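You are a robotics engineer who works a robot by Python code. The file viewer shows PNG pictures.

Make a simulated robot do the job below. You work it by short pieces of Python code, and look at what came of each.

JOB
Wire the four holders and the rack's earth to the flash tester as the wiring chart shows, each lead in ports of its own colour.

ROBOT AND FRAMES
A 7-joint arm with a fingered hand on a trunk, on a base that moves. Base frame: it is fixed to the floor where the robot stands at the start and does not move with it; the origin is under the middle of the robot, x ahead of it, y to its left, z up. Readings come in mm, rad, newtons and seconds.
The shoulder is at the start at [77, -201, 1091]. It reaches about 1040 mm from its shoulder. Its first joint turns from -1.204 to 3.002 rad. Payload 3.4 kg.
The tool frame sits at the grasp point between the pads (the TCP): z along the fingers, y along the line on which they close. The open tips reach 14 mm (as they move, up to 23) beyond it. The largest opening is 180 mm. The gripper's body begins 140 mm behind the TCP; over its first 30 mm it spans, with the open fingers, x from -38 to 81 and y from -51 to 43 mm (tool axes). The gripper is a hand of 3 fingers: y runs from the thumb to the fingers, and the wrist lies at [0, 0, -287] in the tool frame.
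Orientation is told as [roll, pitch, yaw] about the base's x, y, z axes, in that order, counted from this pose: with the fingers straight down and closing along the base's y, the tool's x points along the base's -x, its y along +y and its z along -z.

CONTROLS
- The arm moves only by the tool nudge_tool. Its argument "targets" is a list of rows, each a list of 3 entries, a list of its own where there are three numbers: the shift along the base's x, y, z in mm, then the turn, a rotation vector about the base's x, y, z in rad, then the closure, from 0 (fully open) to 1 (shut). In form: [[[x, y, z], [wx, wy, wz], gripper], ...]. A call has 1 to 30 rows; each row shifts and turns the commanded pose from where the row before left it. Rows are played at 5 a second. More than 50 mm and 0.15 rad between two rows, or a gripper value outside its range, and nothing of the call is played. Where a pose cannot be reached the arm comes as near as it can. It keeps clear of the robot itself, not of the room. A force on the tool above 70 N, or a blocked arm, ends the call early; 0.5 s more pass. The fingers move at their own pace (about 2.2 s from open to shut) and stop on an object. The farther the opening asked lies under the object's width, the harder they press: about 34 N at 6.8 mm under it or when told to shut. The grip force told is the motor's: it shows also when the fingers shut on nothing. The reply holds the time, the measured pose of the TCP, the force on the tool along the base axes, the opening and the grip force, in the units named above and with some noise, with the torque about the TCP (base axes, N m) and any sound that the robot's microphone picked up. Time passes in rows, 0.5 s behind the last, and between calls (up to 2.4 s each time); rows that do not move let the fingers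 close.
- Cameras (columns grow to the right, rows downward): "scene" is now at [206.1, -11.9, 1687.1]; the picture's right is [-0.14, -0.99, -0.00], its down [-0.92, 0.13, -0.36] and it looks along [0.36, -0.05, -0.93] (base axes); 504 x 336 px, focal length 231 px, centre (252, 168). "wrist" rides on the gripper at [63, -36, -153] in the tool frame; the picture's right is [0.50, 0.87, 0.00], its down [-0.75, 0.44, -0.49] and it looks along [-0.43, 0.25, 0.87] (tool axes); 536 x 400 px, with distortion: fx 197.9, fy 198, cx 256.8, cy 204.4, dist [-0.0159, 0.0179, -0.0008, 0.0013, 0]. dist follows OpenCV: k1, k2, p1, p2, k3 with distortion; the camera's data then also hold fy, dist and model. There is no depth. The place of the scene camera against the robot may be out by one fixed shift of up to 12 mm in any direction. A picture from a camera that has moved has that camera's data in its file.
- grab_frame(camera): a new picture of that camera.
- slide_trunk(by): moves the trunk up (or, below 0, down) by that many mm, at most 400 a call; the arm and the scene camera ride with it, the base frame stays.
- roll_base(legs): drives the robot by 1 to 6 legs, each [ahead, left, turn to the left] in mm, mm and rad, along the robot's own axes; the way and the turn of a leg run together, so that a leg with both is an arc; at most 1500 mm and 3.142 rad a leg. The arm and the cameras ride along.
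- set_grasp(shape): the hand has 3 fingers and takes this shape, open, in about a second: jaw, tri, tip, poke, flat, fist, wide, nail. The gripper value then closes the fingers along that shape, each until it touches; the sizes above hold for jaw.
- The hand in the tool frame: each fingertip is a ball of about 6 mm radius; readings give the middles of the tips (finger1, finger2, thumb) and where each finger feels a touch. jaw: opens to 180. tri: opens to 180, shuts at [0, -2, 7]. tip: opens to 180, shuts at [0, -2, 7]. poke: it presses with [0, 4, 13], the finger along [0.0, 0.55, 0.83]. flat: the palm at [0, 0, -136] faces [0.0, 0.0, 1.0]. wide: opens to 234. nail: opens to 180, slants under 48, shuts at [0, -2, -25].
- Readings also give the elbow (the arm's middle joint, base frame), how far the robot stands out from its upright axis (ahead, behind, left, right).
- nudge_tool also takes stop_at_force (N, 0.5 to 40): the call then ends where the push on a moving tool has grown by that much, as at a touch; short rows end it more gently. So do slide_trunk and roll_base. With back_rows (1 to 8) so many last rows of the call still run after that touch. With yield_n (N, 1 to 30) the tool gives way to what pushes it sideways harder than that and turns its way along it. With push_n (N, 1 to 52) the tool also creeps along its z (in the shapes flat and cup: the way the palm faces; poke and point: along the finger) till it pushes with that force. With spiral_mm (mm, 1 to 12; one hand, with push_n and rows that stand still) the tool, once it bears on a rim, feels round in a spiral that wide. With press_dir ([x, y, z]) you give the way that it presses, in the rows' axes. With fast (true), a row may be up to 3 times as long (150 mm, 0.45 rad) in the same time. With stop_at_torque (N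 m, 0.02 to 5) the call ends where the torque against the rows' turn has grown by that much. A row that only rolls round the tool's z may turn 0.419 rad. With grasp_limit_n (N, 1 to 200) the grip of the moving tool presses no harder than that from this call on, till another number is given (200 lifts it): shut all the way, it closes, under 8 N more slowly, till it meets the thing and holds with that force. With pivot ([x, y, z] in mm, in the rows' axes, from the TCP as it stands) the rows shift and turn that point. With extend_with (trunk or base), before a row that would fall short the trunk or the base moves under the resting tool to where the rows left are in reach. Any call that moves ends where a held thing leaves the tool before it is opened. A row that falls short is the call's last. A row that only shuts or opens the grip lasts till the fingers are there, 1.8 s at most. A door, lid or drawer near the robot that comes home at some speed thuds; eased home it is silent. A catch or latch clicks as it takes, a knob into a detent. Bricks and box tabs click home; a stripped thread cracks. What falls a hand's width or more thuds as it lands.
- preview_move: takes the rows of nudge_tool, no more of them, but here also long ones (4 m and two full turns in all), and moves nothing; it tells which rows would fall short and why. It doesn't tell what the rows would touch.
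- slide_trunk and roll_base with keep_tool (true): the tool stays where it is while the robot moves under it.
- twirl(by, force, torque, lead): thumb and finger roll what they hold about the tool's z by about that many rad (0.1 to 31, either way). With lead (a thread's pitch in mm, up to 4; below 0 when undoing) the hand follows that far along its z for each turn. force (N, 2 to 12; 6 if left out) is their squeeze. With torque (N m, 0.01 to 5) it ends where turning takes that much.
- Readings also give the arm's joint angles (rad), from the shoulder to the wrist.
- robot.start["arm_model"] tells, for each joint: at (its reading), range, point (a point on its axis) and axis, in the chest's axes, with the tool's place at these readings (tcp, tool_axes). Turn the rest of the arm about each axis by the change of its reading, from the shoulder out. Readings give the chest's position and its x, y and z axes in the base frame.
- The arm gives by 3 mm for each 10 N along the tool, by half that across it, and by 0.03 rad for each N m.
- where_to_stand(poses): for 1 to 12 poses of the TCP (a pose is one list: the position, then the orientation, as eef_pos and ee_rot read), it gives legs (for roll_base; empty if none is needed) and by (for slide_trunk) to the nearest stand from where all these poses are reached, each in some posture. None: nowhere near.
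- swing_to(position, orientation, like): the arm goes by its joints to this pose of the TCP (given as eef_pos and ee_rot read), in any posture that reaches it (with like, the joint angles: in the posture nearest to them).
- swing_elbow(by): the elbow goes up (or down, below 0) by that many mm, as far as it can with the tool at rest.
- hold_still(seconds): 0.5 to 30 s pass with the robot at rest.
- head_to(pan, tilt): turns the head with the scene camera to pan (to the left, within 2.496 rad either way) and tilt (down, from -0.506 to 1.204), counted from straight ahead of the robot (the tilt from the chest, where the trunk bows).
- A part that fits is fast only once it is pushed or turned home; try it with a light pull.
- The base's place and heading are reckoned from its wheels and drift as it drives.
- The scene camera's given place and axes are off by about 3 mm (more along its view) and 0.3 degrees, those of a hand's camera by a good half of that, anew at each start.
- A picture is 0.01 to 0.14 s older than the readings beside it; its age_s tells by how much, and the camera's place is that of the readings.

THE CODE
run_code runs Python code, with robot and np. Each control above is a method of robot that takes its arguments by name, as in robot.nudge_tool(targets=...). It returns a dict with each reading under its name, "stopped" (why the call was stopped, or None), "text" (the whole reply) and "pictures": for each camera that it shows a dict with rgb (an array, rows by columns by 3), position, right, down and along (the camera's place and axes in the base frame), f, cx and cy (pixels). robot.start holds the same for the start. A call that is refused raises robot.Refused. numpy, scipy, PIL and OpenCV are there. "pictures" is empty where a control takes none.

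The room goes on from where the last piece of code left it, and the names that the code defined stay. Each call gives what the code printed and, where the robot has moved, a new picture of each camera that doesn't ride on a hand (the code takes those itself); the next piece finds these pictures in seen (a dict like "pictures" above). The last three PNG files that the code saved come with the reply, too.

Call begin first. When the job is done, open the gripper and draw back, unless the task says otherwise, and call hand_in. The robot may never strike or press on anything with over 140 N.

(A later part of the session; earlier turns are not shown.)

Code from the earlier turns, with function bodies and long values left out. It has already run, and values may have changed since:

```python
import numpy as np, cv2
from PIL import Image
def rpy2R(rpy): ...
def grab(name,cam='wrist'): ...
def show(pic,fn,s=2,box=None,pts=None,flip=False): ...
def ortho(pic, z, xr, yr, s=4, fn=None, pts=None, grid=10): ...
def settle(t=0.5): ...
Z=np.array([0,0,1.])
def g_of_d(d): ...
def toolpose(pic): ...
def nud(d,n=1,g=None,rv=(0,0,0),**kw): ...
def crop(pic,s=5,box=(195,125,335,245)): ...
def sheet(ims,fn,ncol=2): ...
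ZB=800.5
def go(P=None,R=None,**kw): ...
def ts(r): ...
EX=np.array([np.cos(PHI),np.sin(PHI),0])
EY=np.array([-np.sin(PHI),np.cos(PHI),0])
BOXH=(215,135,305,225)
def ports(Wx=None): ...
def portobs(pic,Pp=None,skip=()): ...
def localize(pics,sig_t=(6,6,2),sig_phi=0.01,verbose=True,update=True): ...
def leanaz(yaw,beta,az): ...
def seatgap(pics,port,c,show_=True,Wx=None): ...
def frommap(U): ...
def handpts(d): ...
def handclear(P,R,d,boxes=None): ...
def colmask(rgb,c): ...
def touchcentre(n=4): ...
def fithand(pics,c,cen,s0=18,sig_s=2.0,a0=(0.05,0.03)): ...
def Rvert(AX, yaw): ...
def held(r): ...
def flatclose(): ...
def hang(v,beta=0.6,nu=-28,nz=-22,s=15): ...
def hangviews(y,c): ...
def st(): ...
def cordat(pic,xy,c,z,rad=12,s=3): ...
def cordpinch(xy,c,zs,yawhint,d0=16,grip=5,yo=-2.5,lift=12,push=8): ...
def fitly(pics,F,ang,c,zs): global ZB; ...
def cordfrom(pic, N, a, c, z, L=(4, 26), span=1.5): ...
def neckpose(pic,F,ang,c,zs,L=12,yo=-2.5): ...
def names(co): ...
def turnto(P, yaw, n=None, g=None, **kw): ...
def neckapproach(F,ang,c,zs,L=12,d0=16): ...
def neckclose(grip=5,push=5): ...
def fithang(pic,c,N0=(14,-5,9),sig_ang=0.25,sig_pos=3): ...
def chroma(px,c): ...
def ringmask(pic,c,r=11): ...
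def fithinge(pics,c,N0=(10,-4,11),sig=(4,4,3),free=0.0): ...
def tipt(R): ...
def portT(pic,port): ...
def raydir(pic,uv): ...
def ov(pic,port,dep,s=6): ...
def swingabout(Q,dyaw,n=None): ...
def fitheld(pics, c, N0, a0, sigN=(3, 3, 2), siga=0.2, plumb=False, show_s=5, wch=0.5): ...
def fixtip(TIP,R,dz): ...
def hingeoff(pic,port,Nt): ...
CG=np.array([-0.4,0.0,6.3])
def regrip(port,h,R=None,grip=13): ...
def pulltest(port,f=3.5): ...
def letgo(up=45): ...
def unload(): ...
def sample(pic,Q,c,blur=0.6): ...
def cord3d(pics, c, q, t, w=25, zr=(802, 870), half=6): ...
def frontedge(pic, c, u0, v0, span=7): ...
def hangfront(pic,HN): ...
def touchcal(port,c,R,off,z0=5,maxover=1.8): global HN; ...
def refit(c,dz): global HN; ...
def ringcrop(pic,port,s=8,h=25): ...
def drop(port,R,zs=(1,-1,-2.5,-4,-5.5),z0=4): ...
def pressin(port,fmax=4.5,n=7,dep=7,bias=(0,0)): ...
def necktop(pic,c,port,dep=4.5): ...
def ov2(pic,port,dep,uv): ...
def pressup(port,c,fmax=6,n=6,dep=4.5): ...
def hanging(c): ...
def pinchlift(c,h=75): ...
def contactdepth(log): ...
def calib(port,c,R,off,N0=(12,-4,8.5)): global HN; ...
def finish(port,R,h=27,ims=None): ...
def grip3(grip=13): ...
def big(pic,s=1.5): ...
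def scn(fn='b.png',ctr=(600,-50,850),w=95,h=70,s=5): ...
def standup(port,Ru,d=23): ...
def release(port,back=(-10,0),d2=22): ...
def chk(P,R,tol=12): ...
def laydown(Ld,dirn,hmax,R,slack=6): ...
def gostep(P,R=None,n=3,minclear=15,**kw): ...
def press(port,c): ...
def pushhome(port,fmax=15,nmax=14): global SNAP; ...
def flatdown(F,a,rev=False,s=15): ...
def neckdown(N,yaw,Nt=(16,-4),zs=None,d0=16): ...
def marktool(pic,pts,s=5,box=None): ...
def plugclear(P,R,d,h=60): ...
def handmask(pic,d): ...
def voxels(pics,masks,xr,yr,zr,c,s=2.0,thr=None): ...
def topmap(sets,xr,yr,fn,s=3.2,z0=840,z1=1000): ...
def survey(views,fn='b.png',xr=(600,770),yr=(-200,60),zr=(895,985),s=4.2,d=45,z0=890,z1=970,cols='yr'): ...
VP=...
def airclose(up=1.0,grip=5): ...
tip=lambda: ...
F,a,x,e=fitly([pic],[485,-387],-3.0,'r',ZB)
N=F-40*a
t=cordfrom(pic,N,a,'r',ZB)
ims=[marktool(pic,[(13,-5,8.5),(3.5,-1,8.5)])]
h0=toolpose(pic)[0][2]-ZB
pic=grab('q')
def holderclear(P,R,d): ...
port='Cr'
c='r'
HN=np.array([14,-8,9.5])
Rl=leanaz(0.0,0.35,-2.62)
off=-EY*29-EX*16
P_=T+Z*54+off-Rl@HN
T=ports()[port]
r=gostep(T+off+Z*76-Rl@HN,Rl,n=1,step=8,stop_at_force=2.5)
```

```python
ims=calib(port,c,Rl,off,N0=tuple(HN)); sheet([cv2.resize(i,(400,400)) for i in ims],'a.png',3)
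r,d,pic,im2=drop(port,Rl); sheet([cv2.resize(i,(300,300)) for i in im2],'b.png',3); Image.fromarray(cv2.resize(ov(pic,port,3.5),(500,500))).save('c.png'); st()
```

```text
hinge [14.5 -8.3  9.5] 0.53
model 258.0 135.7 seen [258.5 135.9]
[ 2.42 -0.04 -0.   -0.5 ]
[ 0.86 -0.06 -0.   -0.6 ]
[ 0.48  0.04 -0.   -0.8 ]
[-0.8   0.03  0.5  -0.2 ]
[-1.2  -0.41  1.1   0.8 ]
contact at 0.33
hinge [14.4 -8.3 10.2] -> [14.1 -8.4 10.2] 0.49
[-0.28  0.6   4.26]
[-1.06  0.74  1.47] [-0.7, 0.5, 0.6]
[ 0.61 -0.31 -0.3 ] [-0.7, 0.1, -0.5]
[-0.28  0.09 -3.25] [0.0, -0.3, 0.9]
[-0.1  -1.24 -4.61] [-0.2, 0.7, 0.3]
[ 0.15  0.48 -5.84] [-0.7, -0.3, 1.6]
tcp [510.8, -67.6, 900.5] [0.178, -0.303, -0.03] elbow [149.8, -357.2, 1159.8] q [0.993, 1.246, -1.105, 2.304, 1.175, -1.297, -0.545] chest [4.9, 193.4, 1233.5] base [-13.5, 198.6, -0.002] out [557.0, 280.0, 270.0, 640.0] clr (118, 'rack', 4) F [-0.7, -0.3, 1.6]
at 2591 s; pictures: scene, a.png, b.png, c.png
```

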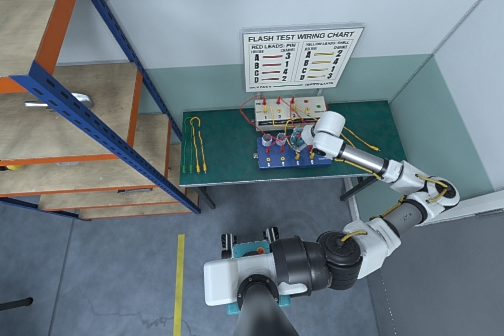

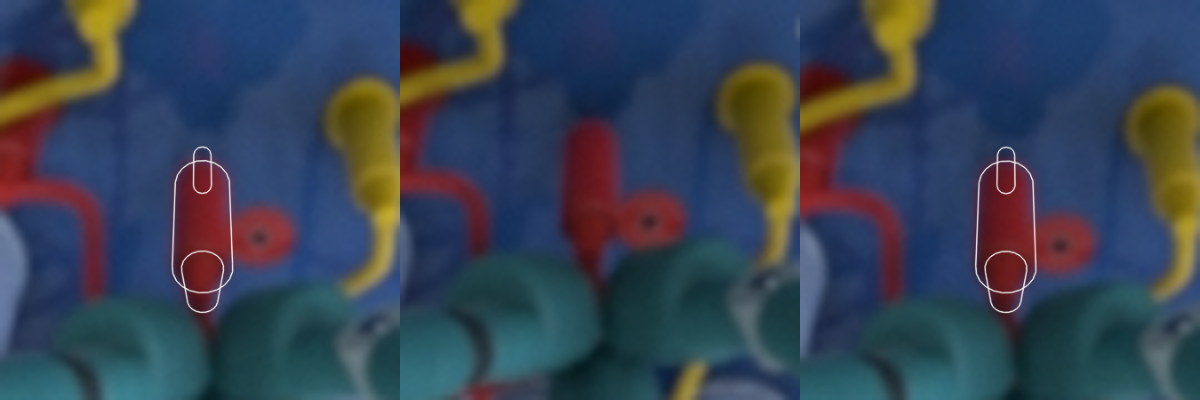

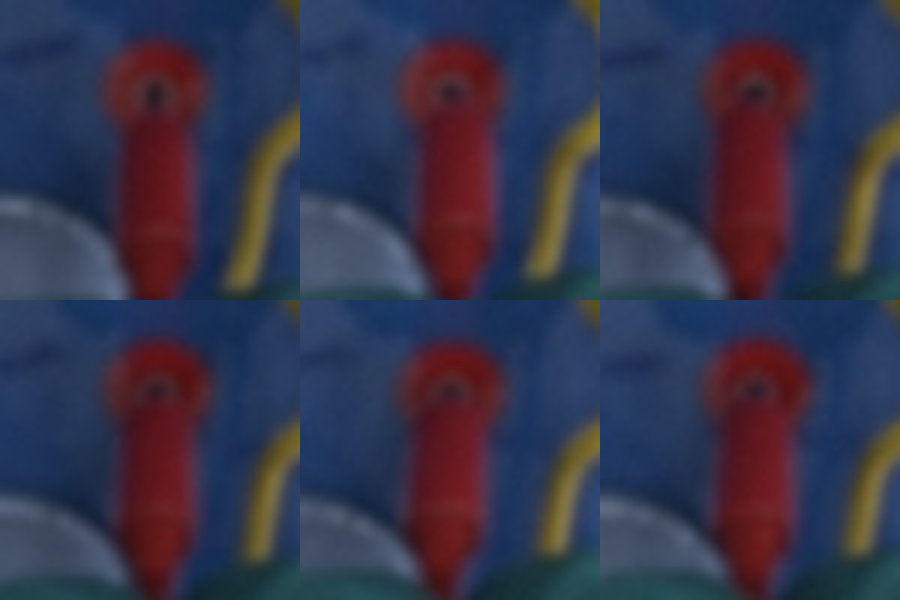

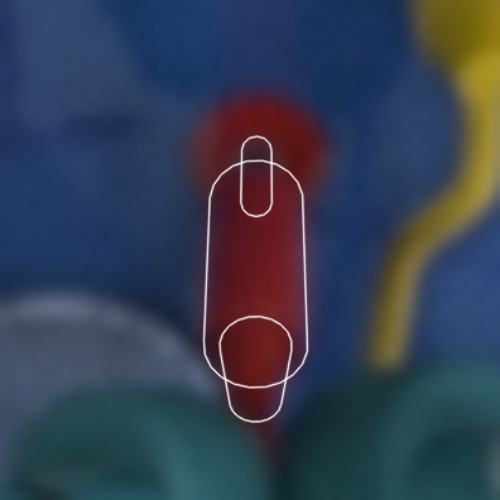

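```python
r,ims,ok=press(port,c); print(ok); sheet([cv2.resize(i,(450,450)) for i in ims],'a.png',3); st(); print(holderclear(*toolpose(grab('q')),7))
```

```text
[ 1.1  0.4 -8.9] [0.0, -0.4, 0.9] None
[  0.2   0.4 -11. ] [0.6, -0.1, 0.7] None
[  0.2   0.2 -13.5] [0.5, -0.1, 1.2] None
0 off [0.2 0.1] h 55.7 [0.5, -0.1, 1.2] None
1 off [ 0.3 -0.5] h 54.3 [-0.4, -0.4, 0.7] None
2 off [-0.3  0.6] h 51.7 [-1.0, 0.8, 1.7] None
3 off [0.7 1.4] h 49.5 [0.6, -0.3, 2.1] None
4 off [-0.  0.] h 48.0 [0.3, -0.8, 2.4] [[8.3, -0.5, 7.7], None, [1.5, -2.4, 8.1]]
5 off [ 0.1 -0.1] h 46.4 [0.4, 0.1, 3.9] [[8.9, -0.5, 7.4], None, [4.0, -4.2, 6.9]]
6 off [-1.8 -1.2] h 44.2 [-0.1, -0.3, 2.9] [[9.4, -0.5, 7.1], None, [2.7, -2.9, 6.8]]
0 off [-0.7 -0.6] h 44.2 [-0.1, -0.3, 2.9] [[9.4, -0.5, 7.1], None, [2.7, -2.9, 6.8]]
1 off [ 0.3 -0.6] h 43.2 [0.1, 0.7, 4.8] [[9.6, 0.3, 6.4], None, [3.3, -4.3, 7.1]]
2 off [-0.2  1.6] h 40.7 [0.6, -0.9, 6.0] [[8.4, 1.0, 5.9], None, [3.5, -4.0, 4.6]]
3 off [-0.7  1.7] h 39.6 [0.3, 0.0, 4.7] [[7.4, 1.6, 5.0], None, [2.0, -3.0, 4.5]]
4 off [-0.6  1.1] h 37.4 [1.5, 0.6, 6.5] [[8.4, 3.0, 5.3], None, [2.3, -3.2, 5.5]]
True
tcp [508.7, -71.3, 874.8] [0.177, -0.307, -0.031] elbow [145.9, -357.2, 1154.4] q [0.979, 1.255, -1.168, 2.286, 1.121, -1.23, -0.545] chest [3.4, 194.4, 1231.3] base [-13.5, 198.6, -0.002] out [555.0, 280.0, 270.0, 639.0] clr (95, 'rack', 4) F [1.5, 0.6, 6.5]
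13.6
at 2610 s; pictures: scene, a.png
```

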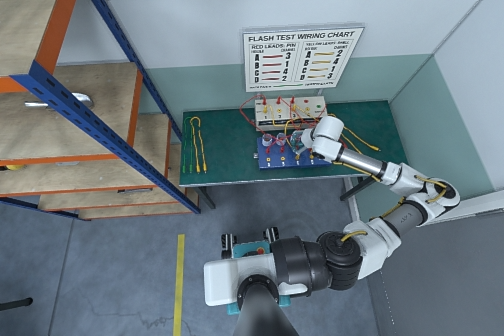

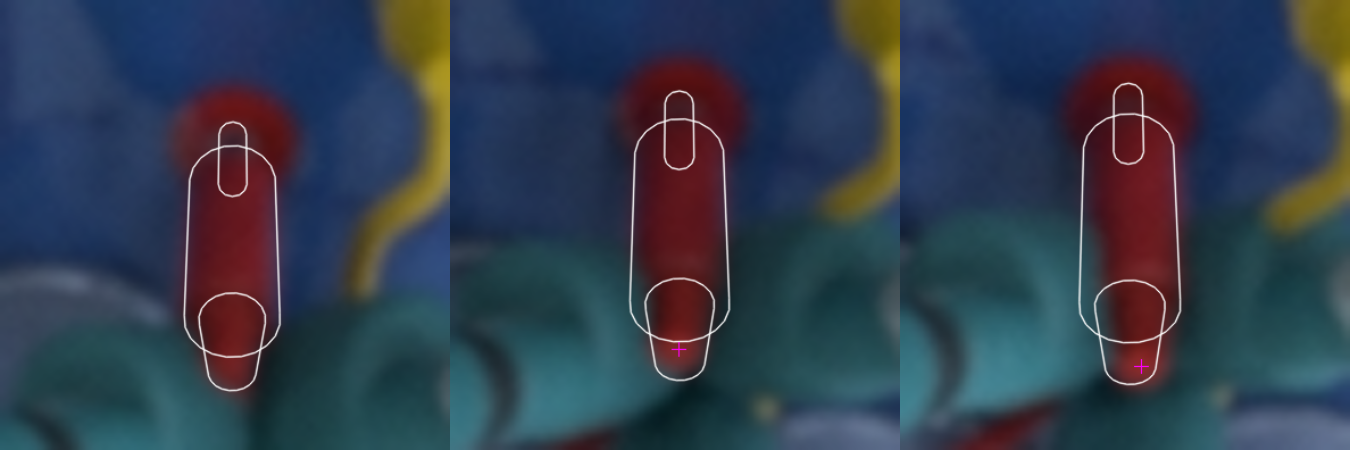

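```python
Ru=leanaz(-0.12,0.06,np.pi)
pic,im2=standup(port,Ru,d=17); sheet([cv2.resize(i,(450,450)) for i in im2],'a.png',2); st(); show(pic,'b.png',2); print([o[0] for o in portobs(pic)])
```

```text
[-0.6, -0.2, -0.5] None
tcp [500.0, -71.3, 888.0] [0.012, -0.058, -0.117] elbow [214.9, -324.1, 1142.3] q [1.133, 1.058, -1.173, 2.155, 1.309, -1.641, -0.421] chest [4.0, 193.5, 1232.0] base [-13.5, 198.6, -0.002] out [573.0, 280.0, 270.0, 605.0] clr (105, 'rack', 4) F [-0.6, -0.2, -0.5]
['By', '2y', 'Rg', 'Tg']
at 2615 s; pictures: scene, a.png, b.png
```

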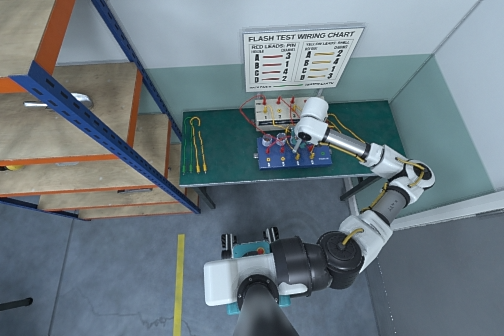

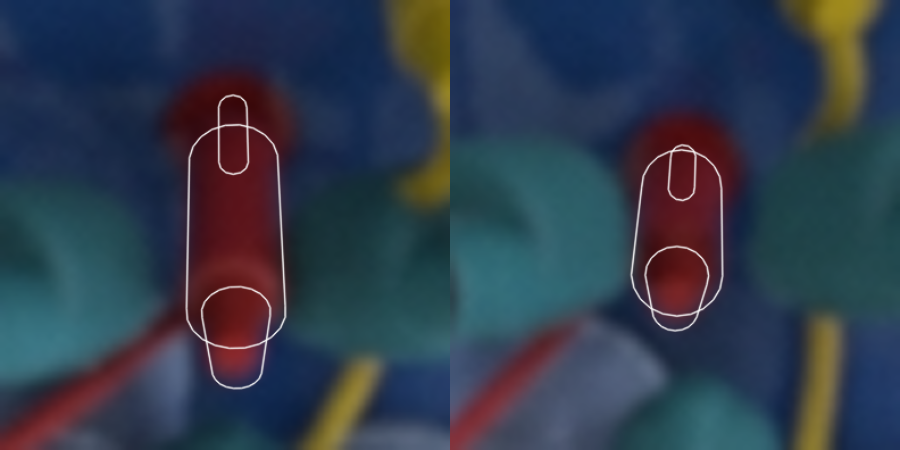

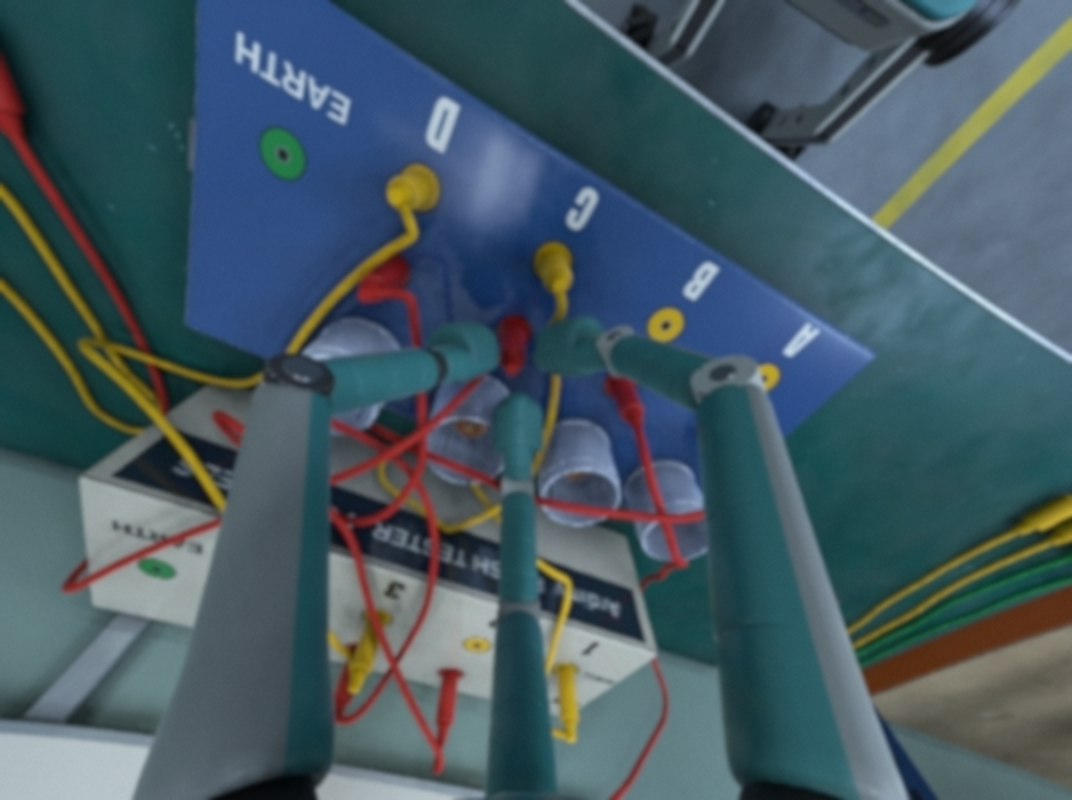

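```python
SNAP=False; ok,ims=finish(port,Ru,h=27); print(ok,SNAP); sheet([cv2.resize(i,(400,400)) for i in ims],'a.png',3)
if ok and SNAP:
    r=release(port,back=(-6,0),d2=18); pic=grab('w'); show(pic,'b.png',2); sheet(seatgap([pic],port,c)+seatgap([pic],'Cy','y'),'c.png',4)
st()
```

```text
[-0.4  0.6  0.9] [-1.5, 2.5, -0.4]
F [0.7, -0.1, -0.4] w 5.3 gf 13.1 tips [[8, 6, 6], [-8, 6, 8], [1, -8, 7]] touch [[5.0, 3.7, 7.8], [-6.1, 4.2, 7.6], [0.7, -5.4, 7.4]] 
start [-0.2  0.2 27.5] [-0.4, -0.1, -0.2]
26.8/3.9 26.5/7.1 25.5/8.9 24.5/11.4 20.6/9.3* 20.2/14.8 19.6/17.5 snap True side [0.4, 0.0] [-0.4 -0.4]
True True
[0.1, 0.3, 0.0] 
[-0.7, -1.1, 0.4] 
[-0.9, 0.7, -0.3] 
tcp [487.9, -76.0, 948.6] [0.011, -0.059, -0.119] elbow [212.8, -329.5, 1168.8] q [1.239, 1.089, -1.121, 2.211, 1.443, -1.733, -0.391] chest [4.7, 192.6, 1230.7] base [-13.5, 198.6, -0.002] out [563.0, 280.0, 270.0, 612.0] clr (167, 'rack', 4) F [-0.9, 0.7, -0.3]
at 2644 s; pictures: scene, a.png, b.png, c.png
```

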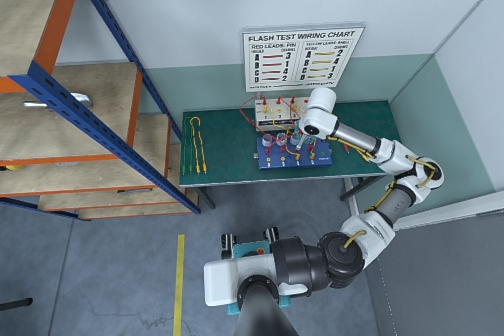

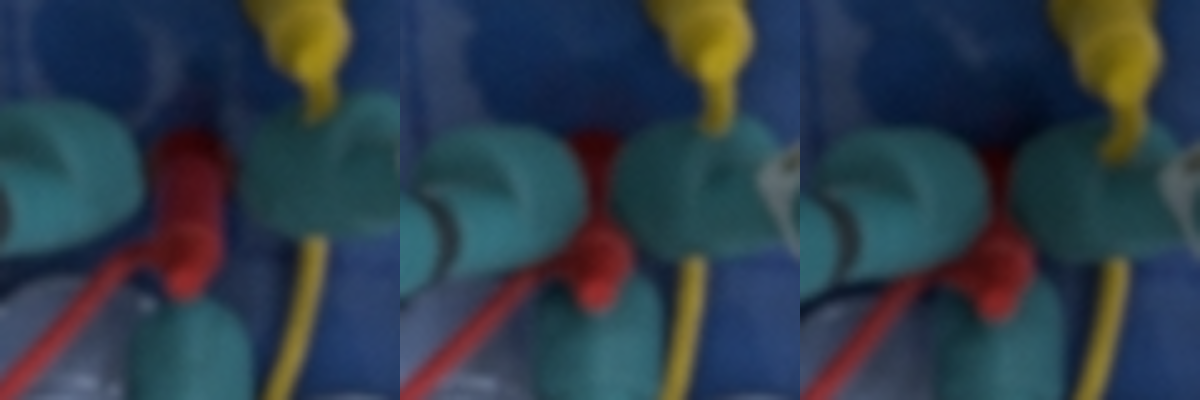

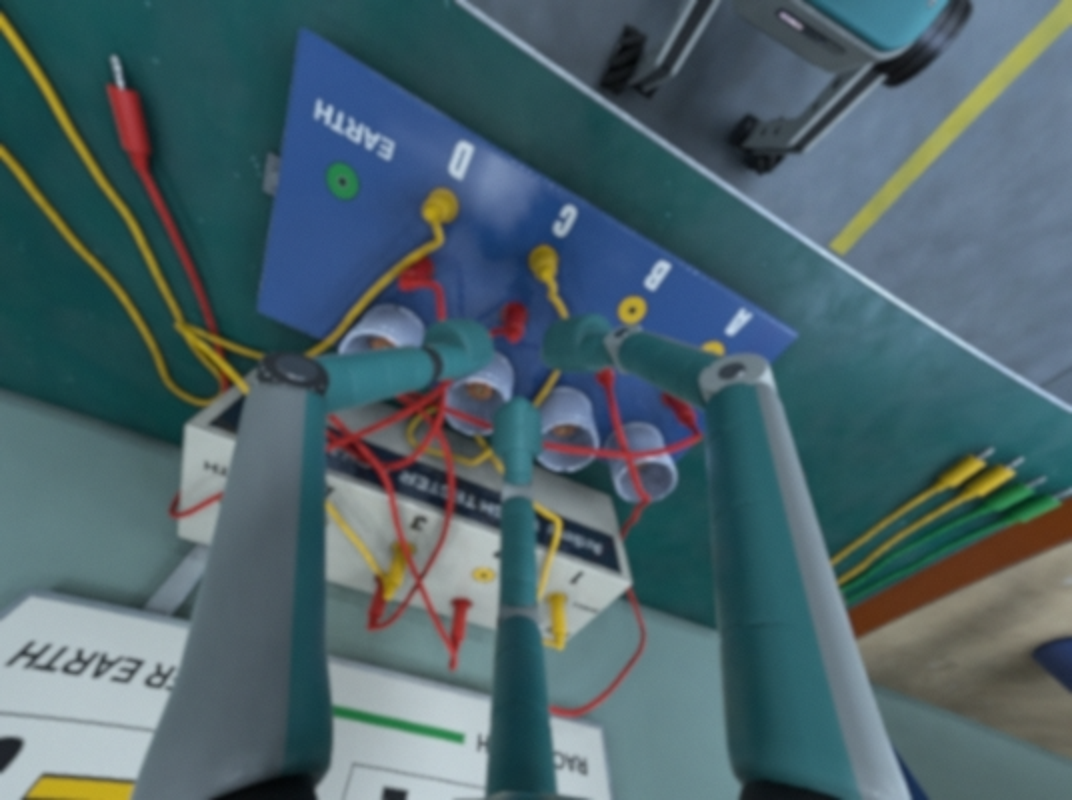

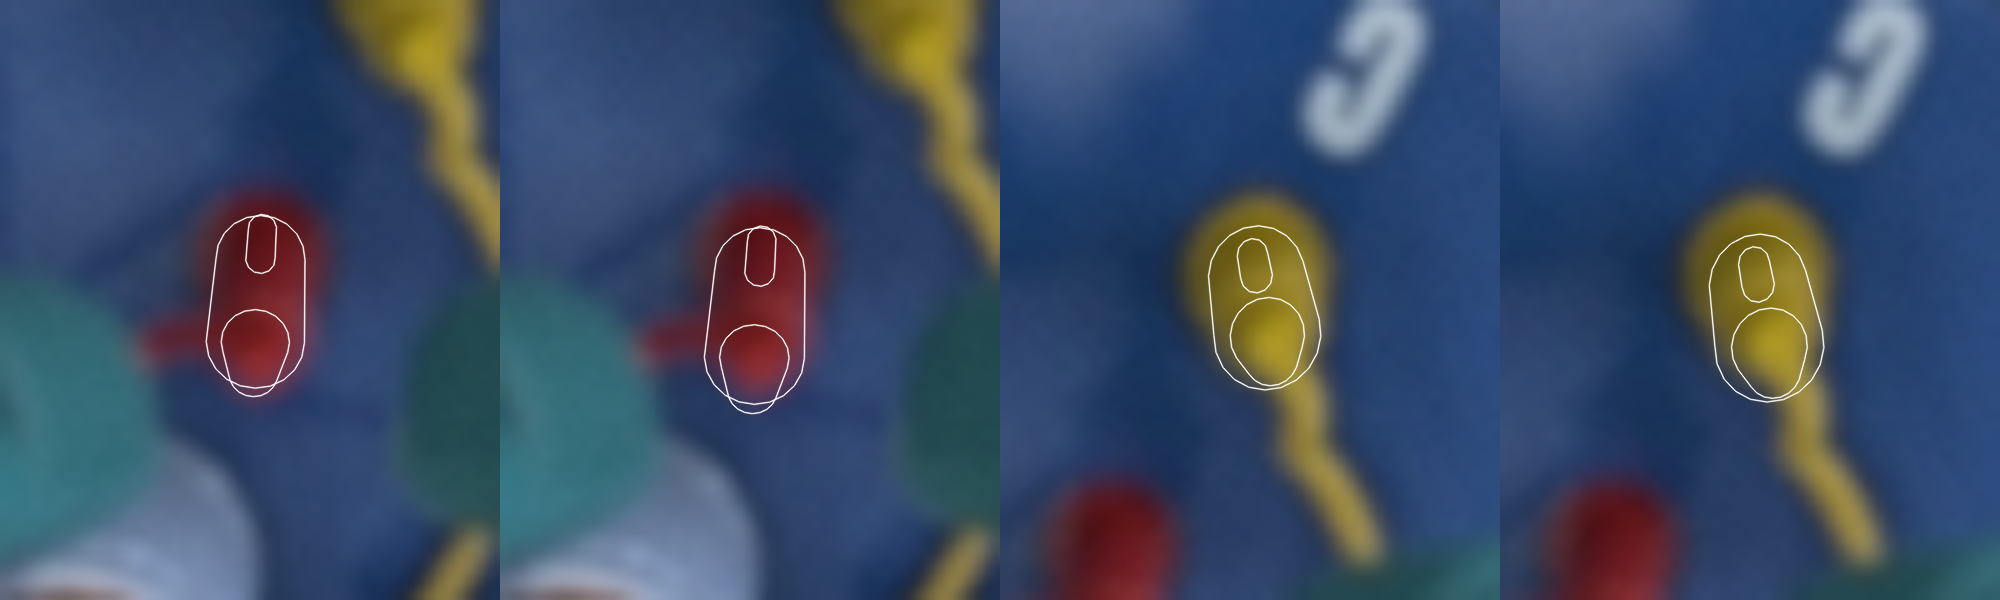

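```python
r=gostep([510,-150,1010],rpy2R([0,0,-0.1]),n=1,step=25,g=g_of_d(40))
VP,sets=survey([([600,-250,1010],rpy2R([0,0,0.0])),([680,-280,1000],leanaz(-0.2,0.2,np.pi)),([660,-370,960],leanaz(0.3,0.3,-1.9)),([600,-350,940],leanaz(0.0,0.1,-2.6))],xr=(450,790),yr=(-420,-120),zr=(800,975),s=3.2,z0=800,z1=960); sheet([p_['rgb'] for p_ in VP],'a.png',2); scn('c.png',(600,-220,880),85,65,6); st()
```

```text
Traceback (most recent call last):
  File "code287", line 2, in <module>
    VP,sets=survey([([600,-250,1010],rpy2R([0,0,0.0])),([680,-280,1000],leanaz(-0.2,0.2,np.pi)),([660,-370,960],leanaz(0.3,0.3,-1.9)),([600,-350,940],leanaz(0.0,0.1,-2.6))],xr=(450,790),yr=(-420,-120),zr=(800,975),s=3.2,z0=800,z1=960); sheet([p_['rgb'] for p_ in VP],'a.png',2); scn('c.png',(600,-220,880),85,65,6); st()
            ~~~~~~^^^^^^^^^^^^^^^^^^^^^^^^^^^^^^^^^^^^^^^^^^^^^^^^^^^^^^^^^^^^^^^^^^^^^^^^^^^^^^^^^^^^^^^^^^^^^^^^^^^^^^^^^^^^^^^^^^^^^^^^^^^^^^^^^^^^^^^^^^^^^^^^^^^^^^^^^^^^^^^^^^^^^^^^^^^^^^^^^^^^^^^^^^^^^^^^^^^^^^^^^^^^^^^^^^^^^^^^
  File "code262", line 4, in survey
    gostep(P_,R_,n=1,step=25,g=g_of_d(d)); settle(0.5); VP.append(grab('v'))
    ~~~~~~^^^^^^^^^^^^^^^^^^^^^^^^^^^^^^^
  File "code212", line 8, in gostep
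    if r['joint angles'][3]<0.55: raise RuntimeError(f'arm nearly straight {r["joint angles"]}')
                                  ^^^^^^^^^^^^^^^^^^^^^^^^^^^^^^^^^^^^^^^^^^^^^^^^^^^^^^^^^^^^^^
RuntimeError: arm nearly straight [1.581, 0.756, -1.218, 0.456, 1.571, -1.684, -2.161]
at 2652 s; pictures: scene
```

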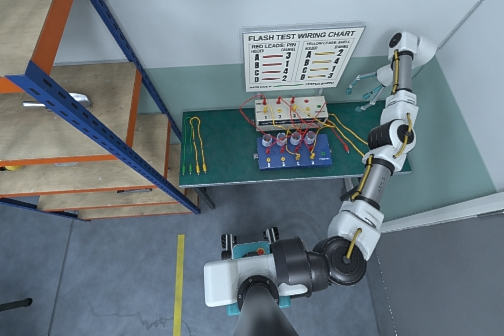

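```python
p0=grab('v'); r=go([630,-355,955],leanaz(0.2,0.2,-2.3),step=12); st()
VP,sets=survey([([600,-350,940],leanaz(0.0,0.1,-2.6)),([670,-290,1000],leanaz(-0.2,0.2,np.pi)),([600,-250,1010],rpy2R([0,0,0.0]))],xr=(450,790),yr=(-420,-120),zr=(800,975),s=3.2,z0=800,z1=960)
VP=[p0]+VP; MS=[handmask(p_,45) for p_ in VP]; sets=[(voxels(VP,MS,(450,790),(-420,-120),(800,975),c_,s=1.5),'x' if c_=='y' else 'o') for c_ in 'yr']; topmap(sets,(450,790),(-420,-120),'b.png',s=3.2,z0=800,z1=960)
sheet([p_['rgb'] for p_ in VP],'a.png',2); st()
```

```text
tcp [629.1, -350.7, 952.6] [0.116, -0.162, 0.192] elbow [226.7, -321.8, 1186.2] q [1.319, 1.059, -1.044, 1.223, 1.466, -1.618, -1.658] chest [4.8, 192.9, 1232.2] base [-13.5, 198.7, -0.002] out [698.0, 280.0, 270.0, 644.0] clr (104, 'chart', 4) F [0.4, -0.4, -0.3]
tcp [598.6, -252.6, 1010.5] [-0.005, 0.004, -0.001] elbow [249.0, -309.8, 1198.6] q [1.412, 1.002, -1.084, 1.525, 1.431, -1.887, -1.1] chest [4.9, 193.4, 1231.0] base [-13.5, 198.6, -0.002] out [687.0, 280.0, 270.0, 596.0] clr (95, 'chart', 3) F [0.5, 0.7, -0.4]
at 2659 s; pictures: scene, b.png, a.png
```

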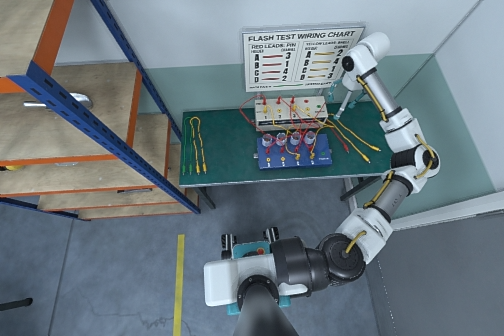

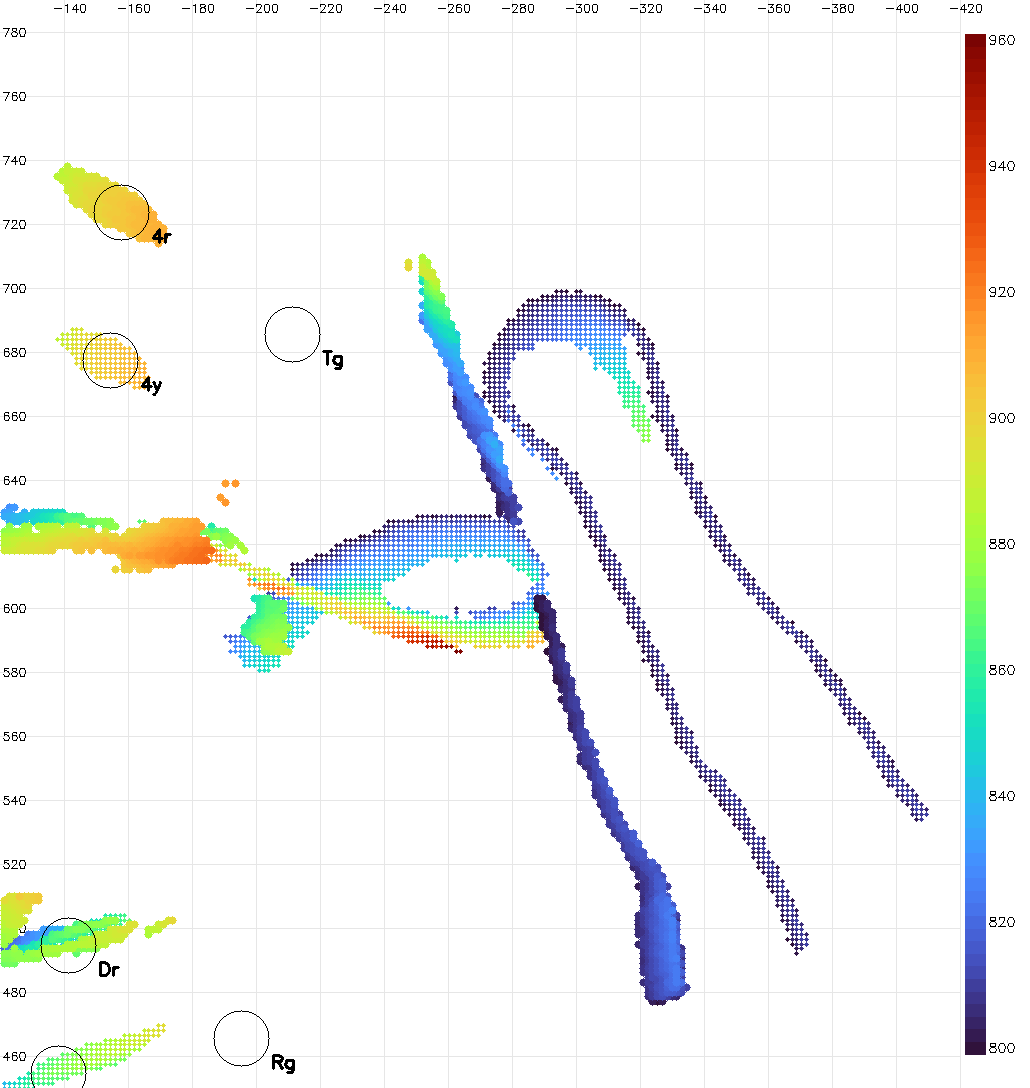

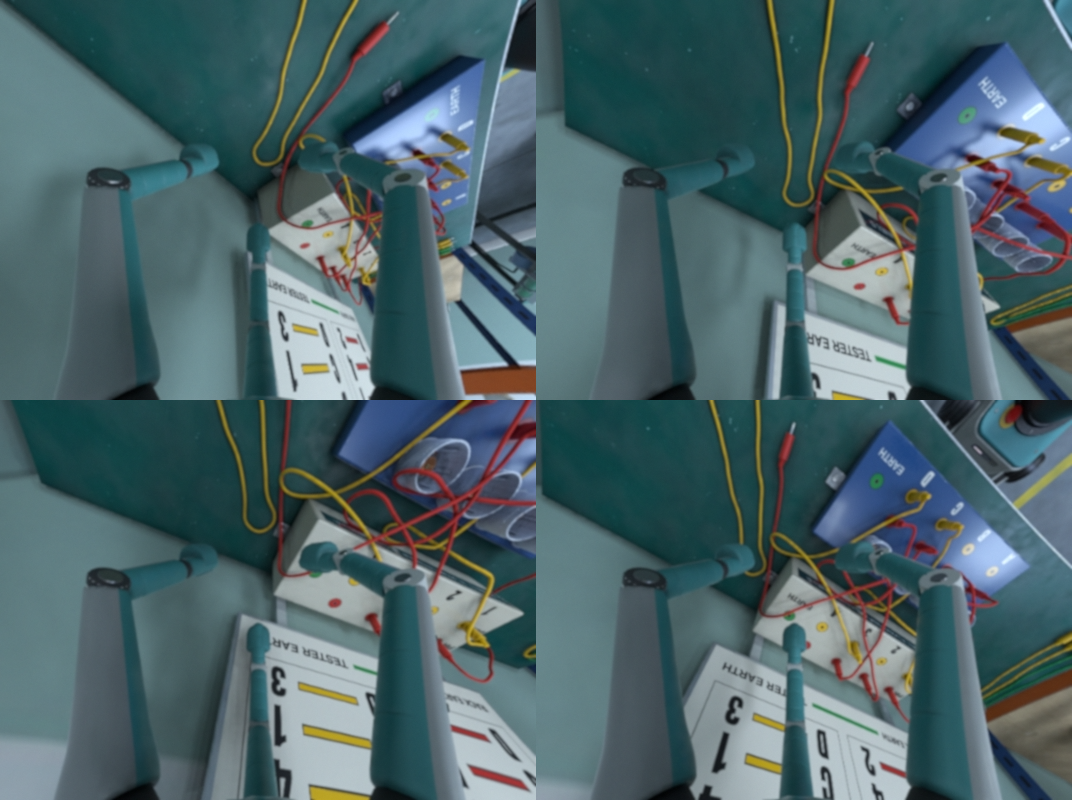

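```python
r=gostep([560,-330,920],rpy2R([0,0,0.25]),n=1,step=25,g=g_of_d(40)); r=gostep([560,-320,875],rpy2R([0,0,0.25]),n=1,step=15); settle(0.5); pic=grab('v')
F,a,x,e=fitly([pic],[478,-328],-3.05,'r',ZB); N=F-40*a; t=cordfrom(pic,N,a,'r',ZB); print(F,x[2],e,N,t,np.arctan2(-t[1],-t[0])); ortho(pic,ZB+6,(450,580),(-380,-260),s=7,fn='a.png',pts=[F,N,N-15*t])
for s_ in (8,15,22): print(s_,cord3d([pic,VP[0],VP[1]],'r',(N-t*s_)[:2],t,w=6,zr=(801,825)))
```

```text
[ 478.57  -326.793  807.   ] -3.030789475435734 0.3938847826131079 [ 518.325 -322.37   807.   ] [-0.788 -0.615 -0.   ] 0.6627558581599013
8 (array([ 524.642, -317.461,  808.691]), np.float64(0.23204981239540323))
15 (array([ 530.463, -313.542,  808.357]), np.float64(0.22706199873744942))
22 (array([ 536.764, -310.238,  808.01 ]), np.float64(0.22143037035780727))
at 2662 s; pictures: scene, a.png
```

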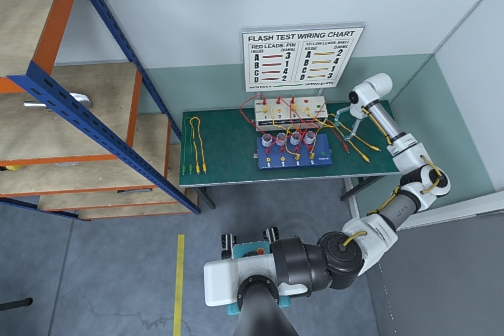

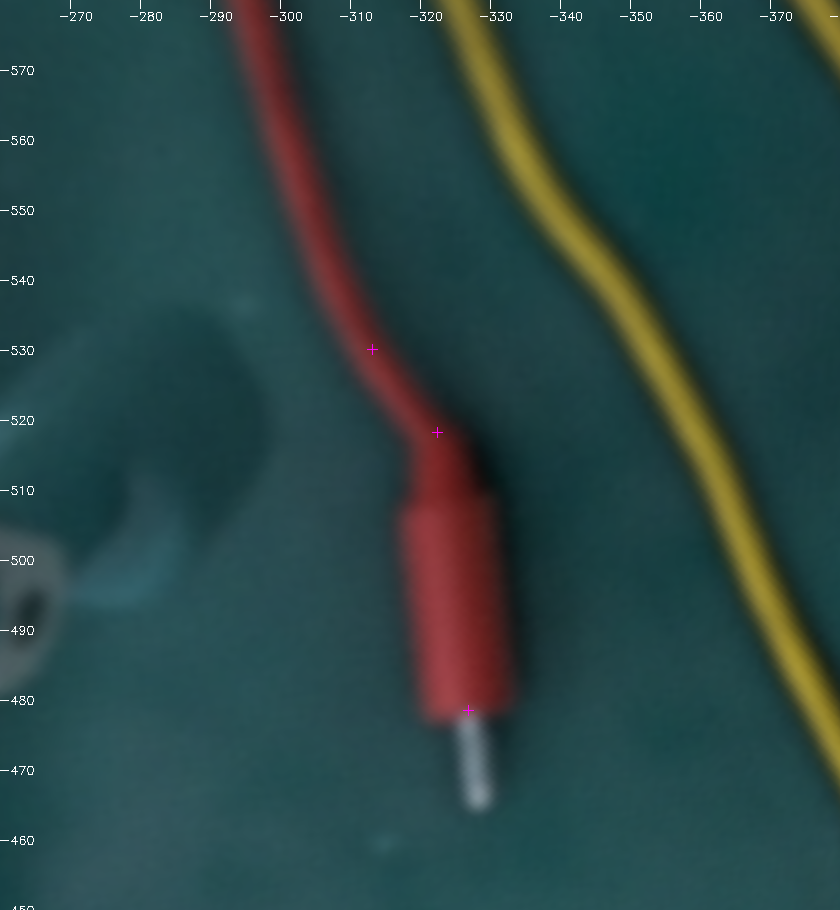

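```python
r,pic=neckdown(N,0.55,(16.5,-3.5),d0=16); ims=[marktool(pic,[(13,-5,8.5),(3.5,-1,8.5)])]; h0=toolpose(pic)[0][2]-ZB; print('h',h0)
r,im2=airclose(up=0.8); r=nud([0,-25,60],8,stop_at_force=2.5); r=settle(0.8); pic=grab('q')
sheet([cv2.resize(i,(400,400)) for i in ims+im2+[marktool(pic,[(13,-5,8.5)])]],'a.png',4); show(pic,'b.png',2); st()
```

```text
err [0.712 0.837 5.193]
F [0.6, 0.0, -0.1] w 19.8 gf 0.1 tips [[14, 8, 6], [-14, 8, 6], [0, -16, 7]] touch None stopped in row 10: the force on the tool changed by as much as was asked; the commanded pose now lies on the row's line, as far along as the tool got
err [-0.009  0.528 -0.047]
h 15.252549687330315
F [-1.2, -1.1, 0.8] w 0.0 gf 5.0 tips [[7, 4, 9], [-8, 5, 8], [0, -7, 8]] touch None 
F [0.1, 0.8, 0.6] w 0.0 gf 4.6 tips [[7, 4, 9], [-8, 5, 8], [0, -6, 8]] touch None 
tcp [531.5, -335.8, 889.1] [-0.001, 0.005, 0.549] elbow [161.9, -355.1, 1174.4] q [1.152, 1.241, -1.11, 1.63, 1.417, -1.6, -1.772] chest [5.9, 192.0, 1231.1] base [-13.5, 198.6, -0.002] out [593.0, 280.0, 270.0, 635.0] clr (150, 'tester', 4) F [0.4, 0.7, -0.3]
at 2677 s; pictures: scene, a.png, b.png
```

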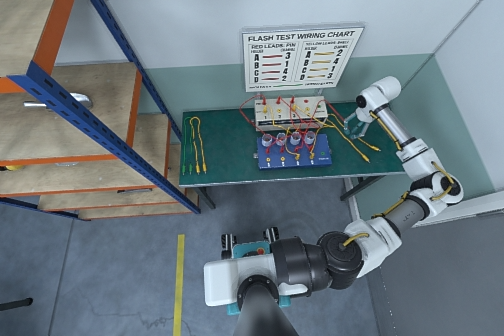

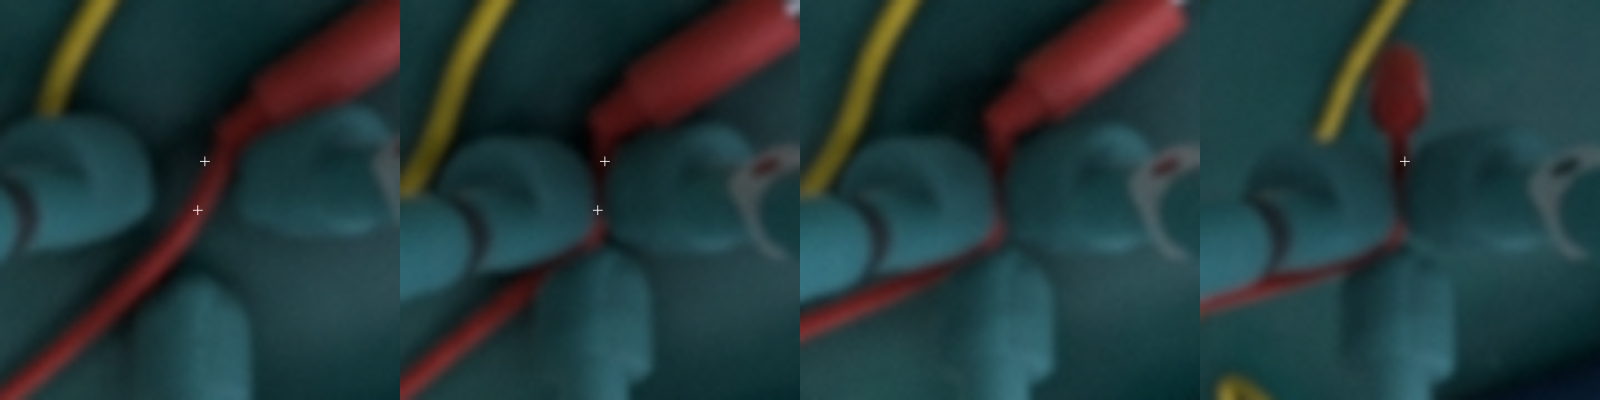

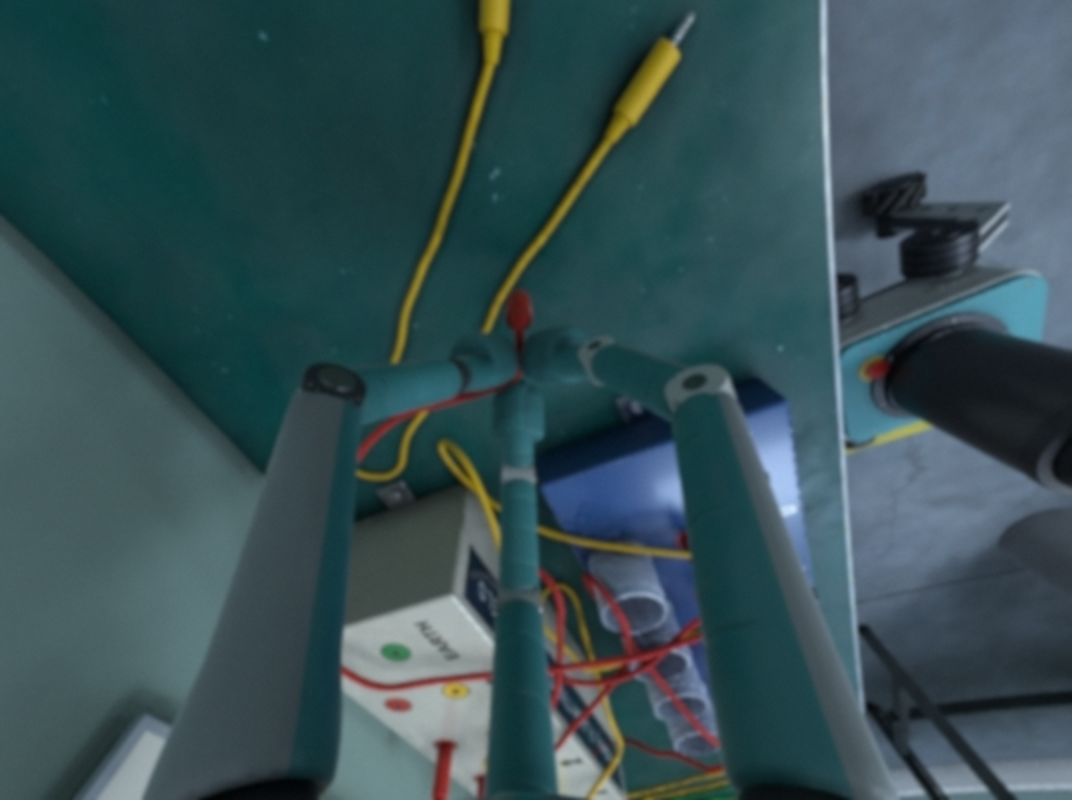

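```python
r=gostep([520,-340,1020],rpy2R([0,0,-0.3]),n=2,step=13,astep=0.07,stop_at_force=2.5); scn('a.png',(580,-220,880),85,65,6)
r=gostep([540,-310,1060],leanaz(-1.5,0.1,2.25),n=2,step=13,astep=0.07,stop_at_force=2.5); scn('b.png',(580,-220,880),85,65,6); show(grab('w'),'c.png',2); st()
```

```text
tcp [538.8, -310.1, 1061.4] [0.052, -0.086, -1.506] elbow [185.7, -352.1, 1209.3] q [1.388, 1.196, -0.981, 1.733, 1.431, -1.944, 0.394] chest [4.4, 192.7, 1231.7] base [-13.5, 198.6, -0.002] out [590.0, 280.0, 270.0, 634.0] clr (170, 'chart', 3) F [-0.4, -0.3, -0.6]
at 2688 s; pictures: scene, a.png, b.png, c.png
```

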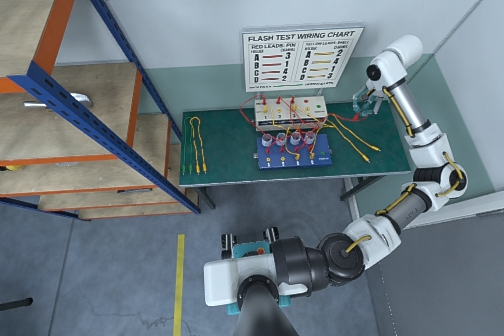

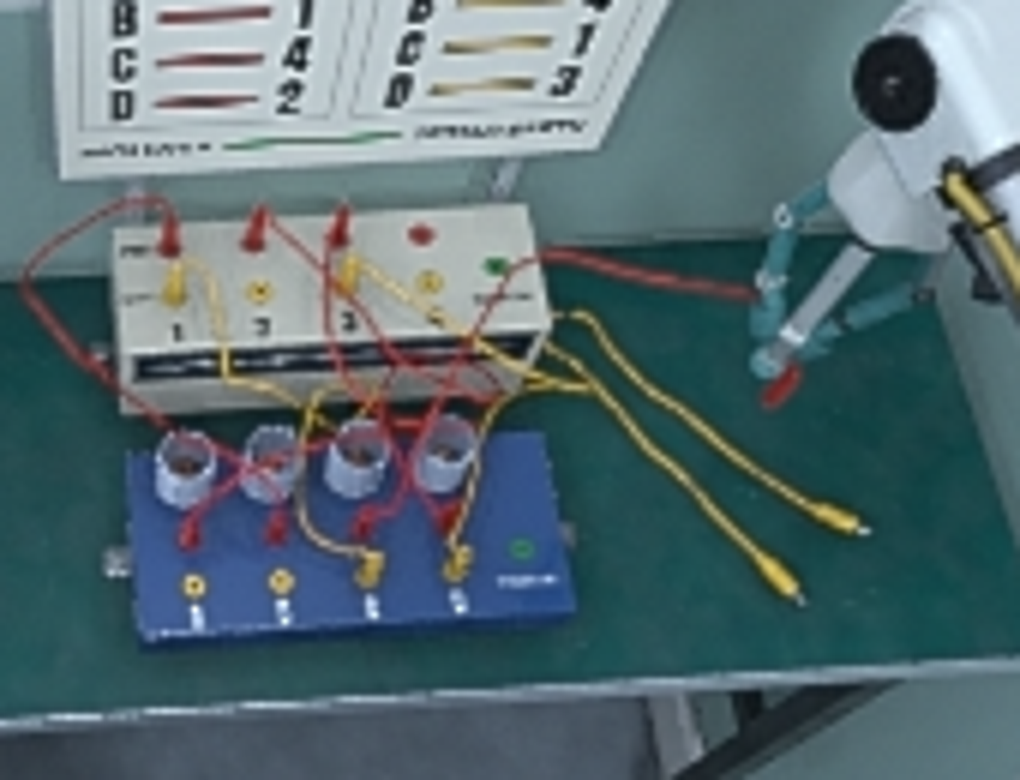

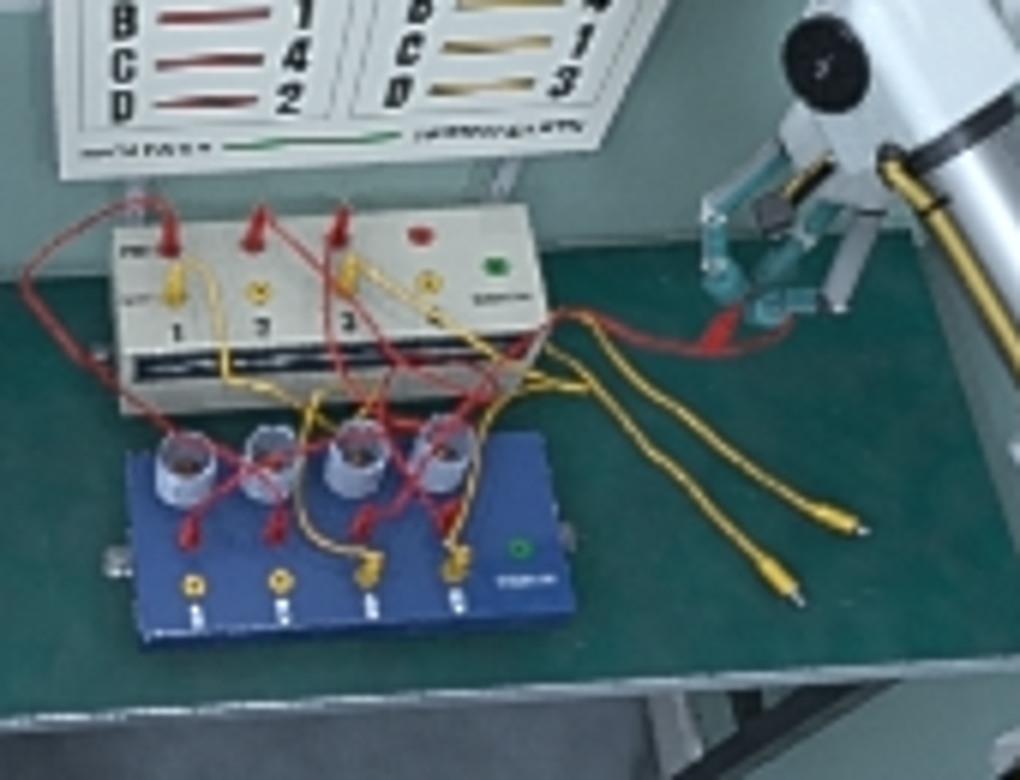

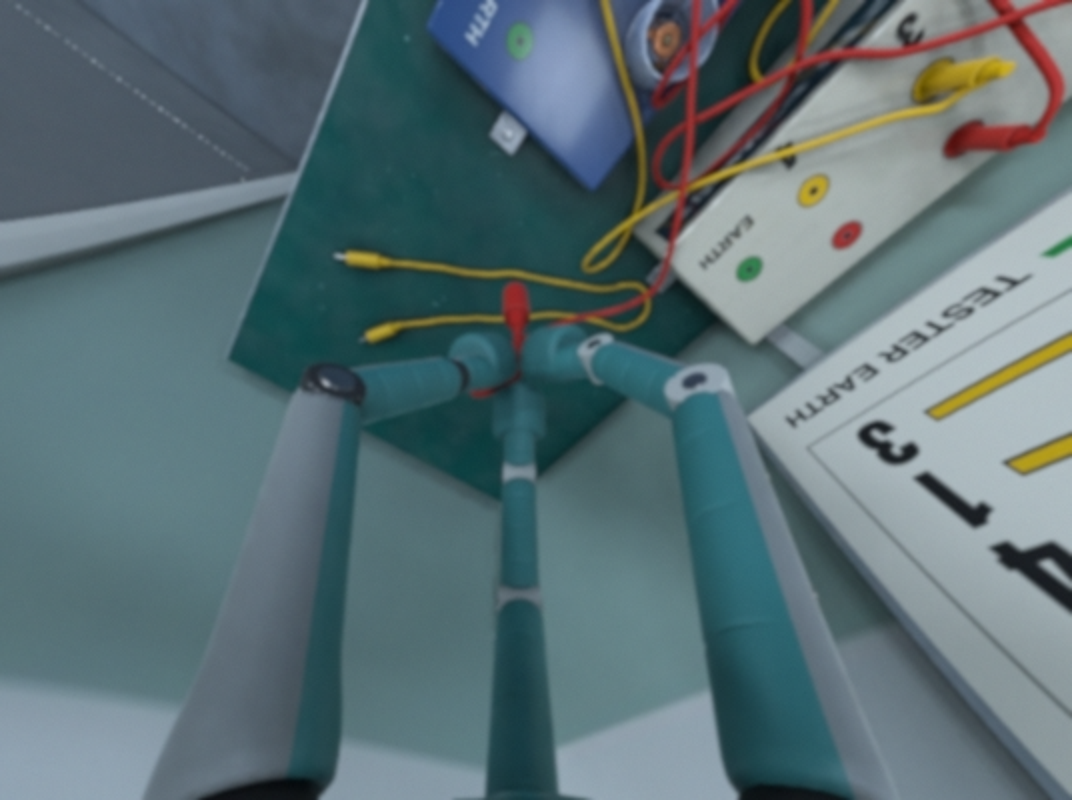

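```python
port='4r'; c='r'; T=ports()[port]; HN=np.array([16.5,-9,8.5]); Rl=leanaz(-1.64,0.52,2.45); off=-EY*22-EX*14
for P_ in (T+Z*46-Rl@HN,T+Z*54+off-Rl@HN): print(handclear(P_,Rl,7,['chart']),plugclear(P_,Rl,7,h=50))
r=gostep([640,-230,1060],leanaz(-1.64,0.35,2.45),n=2,step=13,astep=0.06,stop_at_force=2.5)
r=gostep(T+off+Z*110-Rl@HN,Rl,n=2,step=10,astep=0.05,stop_at_force=2.5); localize([grab('q')]); T=ports()[port]
r=gostep(T+off+Z*76-Rl@HN,Rl,n=1,step=8,stop_at_force=2.5); st(); show(grab('w'),'c.png',2); scn('b.png',(580,-220,880),85,65,6)
```

```text
(11.8, 'chart') (43.0, '3r')
(25.7, 'chart') (63.7, '3r')
ports [['4y', '4r', 'Tg']] shift [1.698 0.127 1.058 0.001] rms px 0.05
tcp [714.1, -191.0, 991.0] [0.436, -0.297, -1.707] elbow [290.9, -271.7, 1154.0] q [1.314, 0.843, -1.182, 1.67, 0.859, -1.672, 0.764] chest [6.6, 193.8, 1229.1] base [-13.5, 198.6, -0.002] out [750.0, 280.0, 270.0, 556.0] clr (55, 'chart', 4) F [-0.2, 0.0, -0.4]
at 2702 s; pictures: scene, c.png, b.png
```

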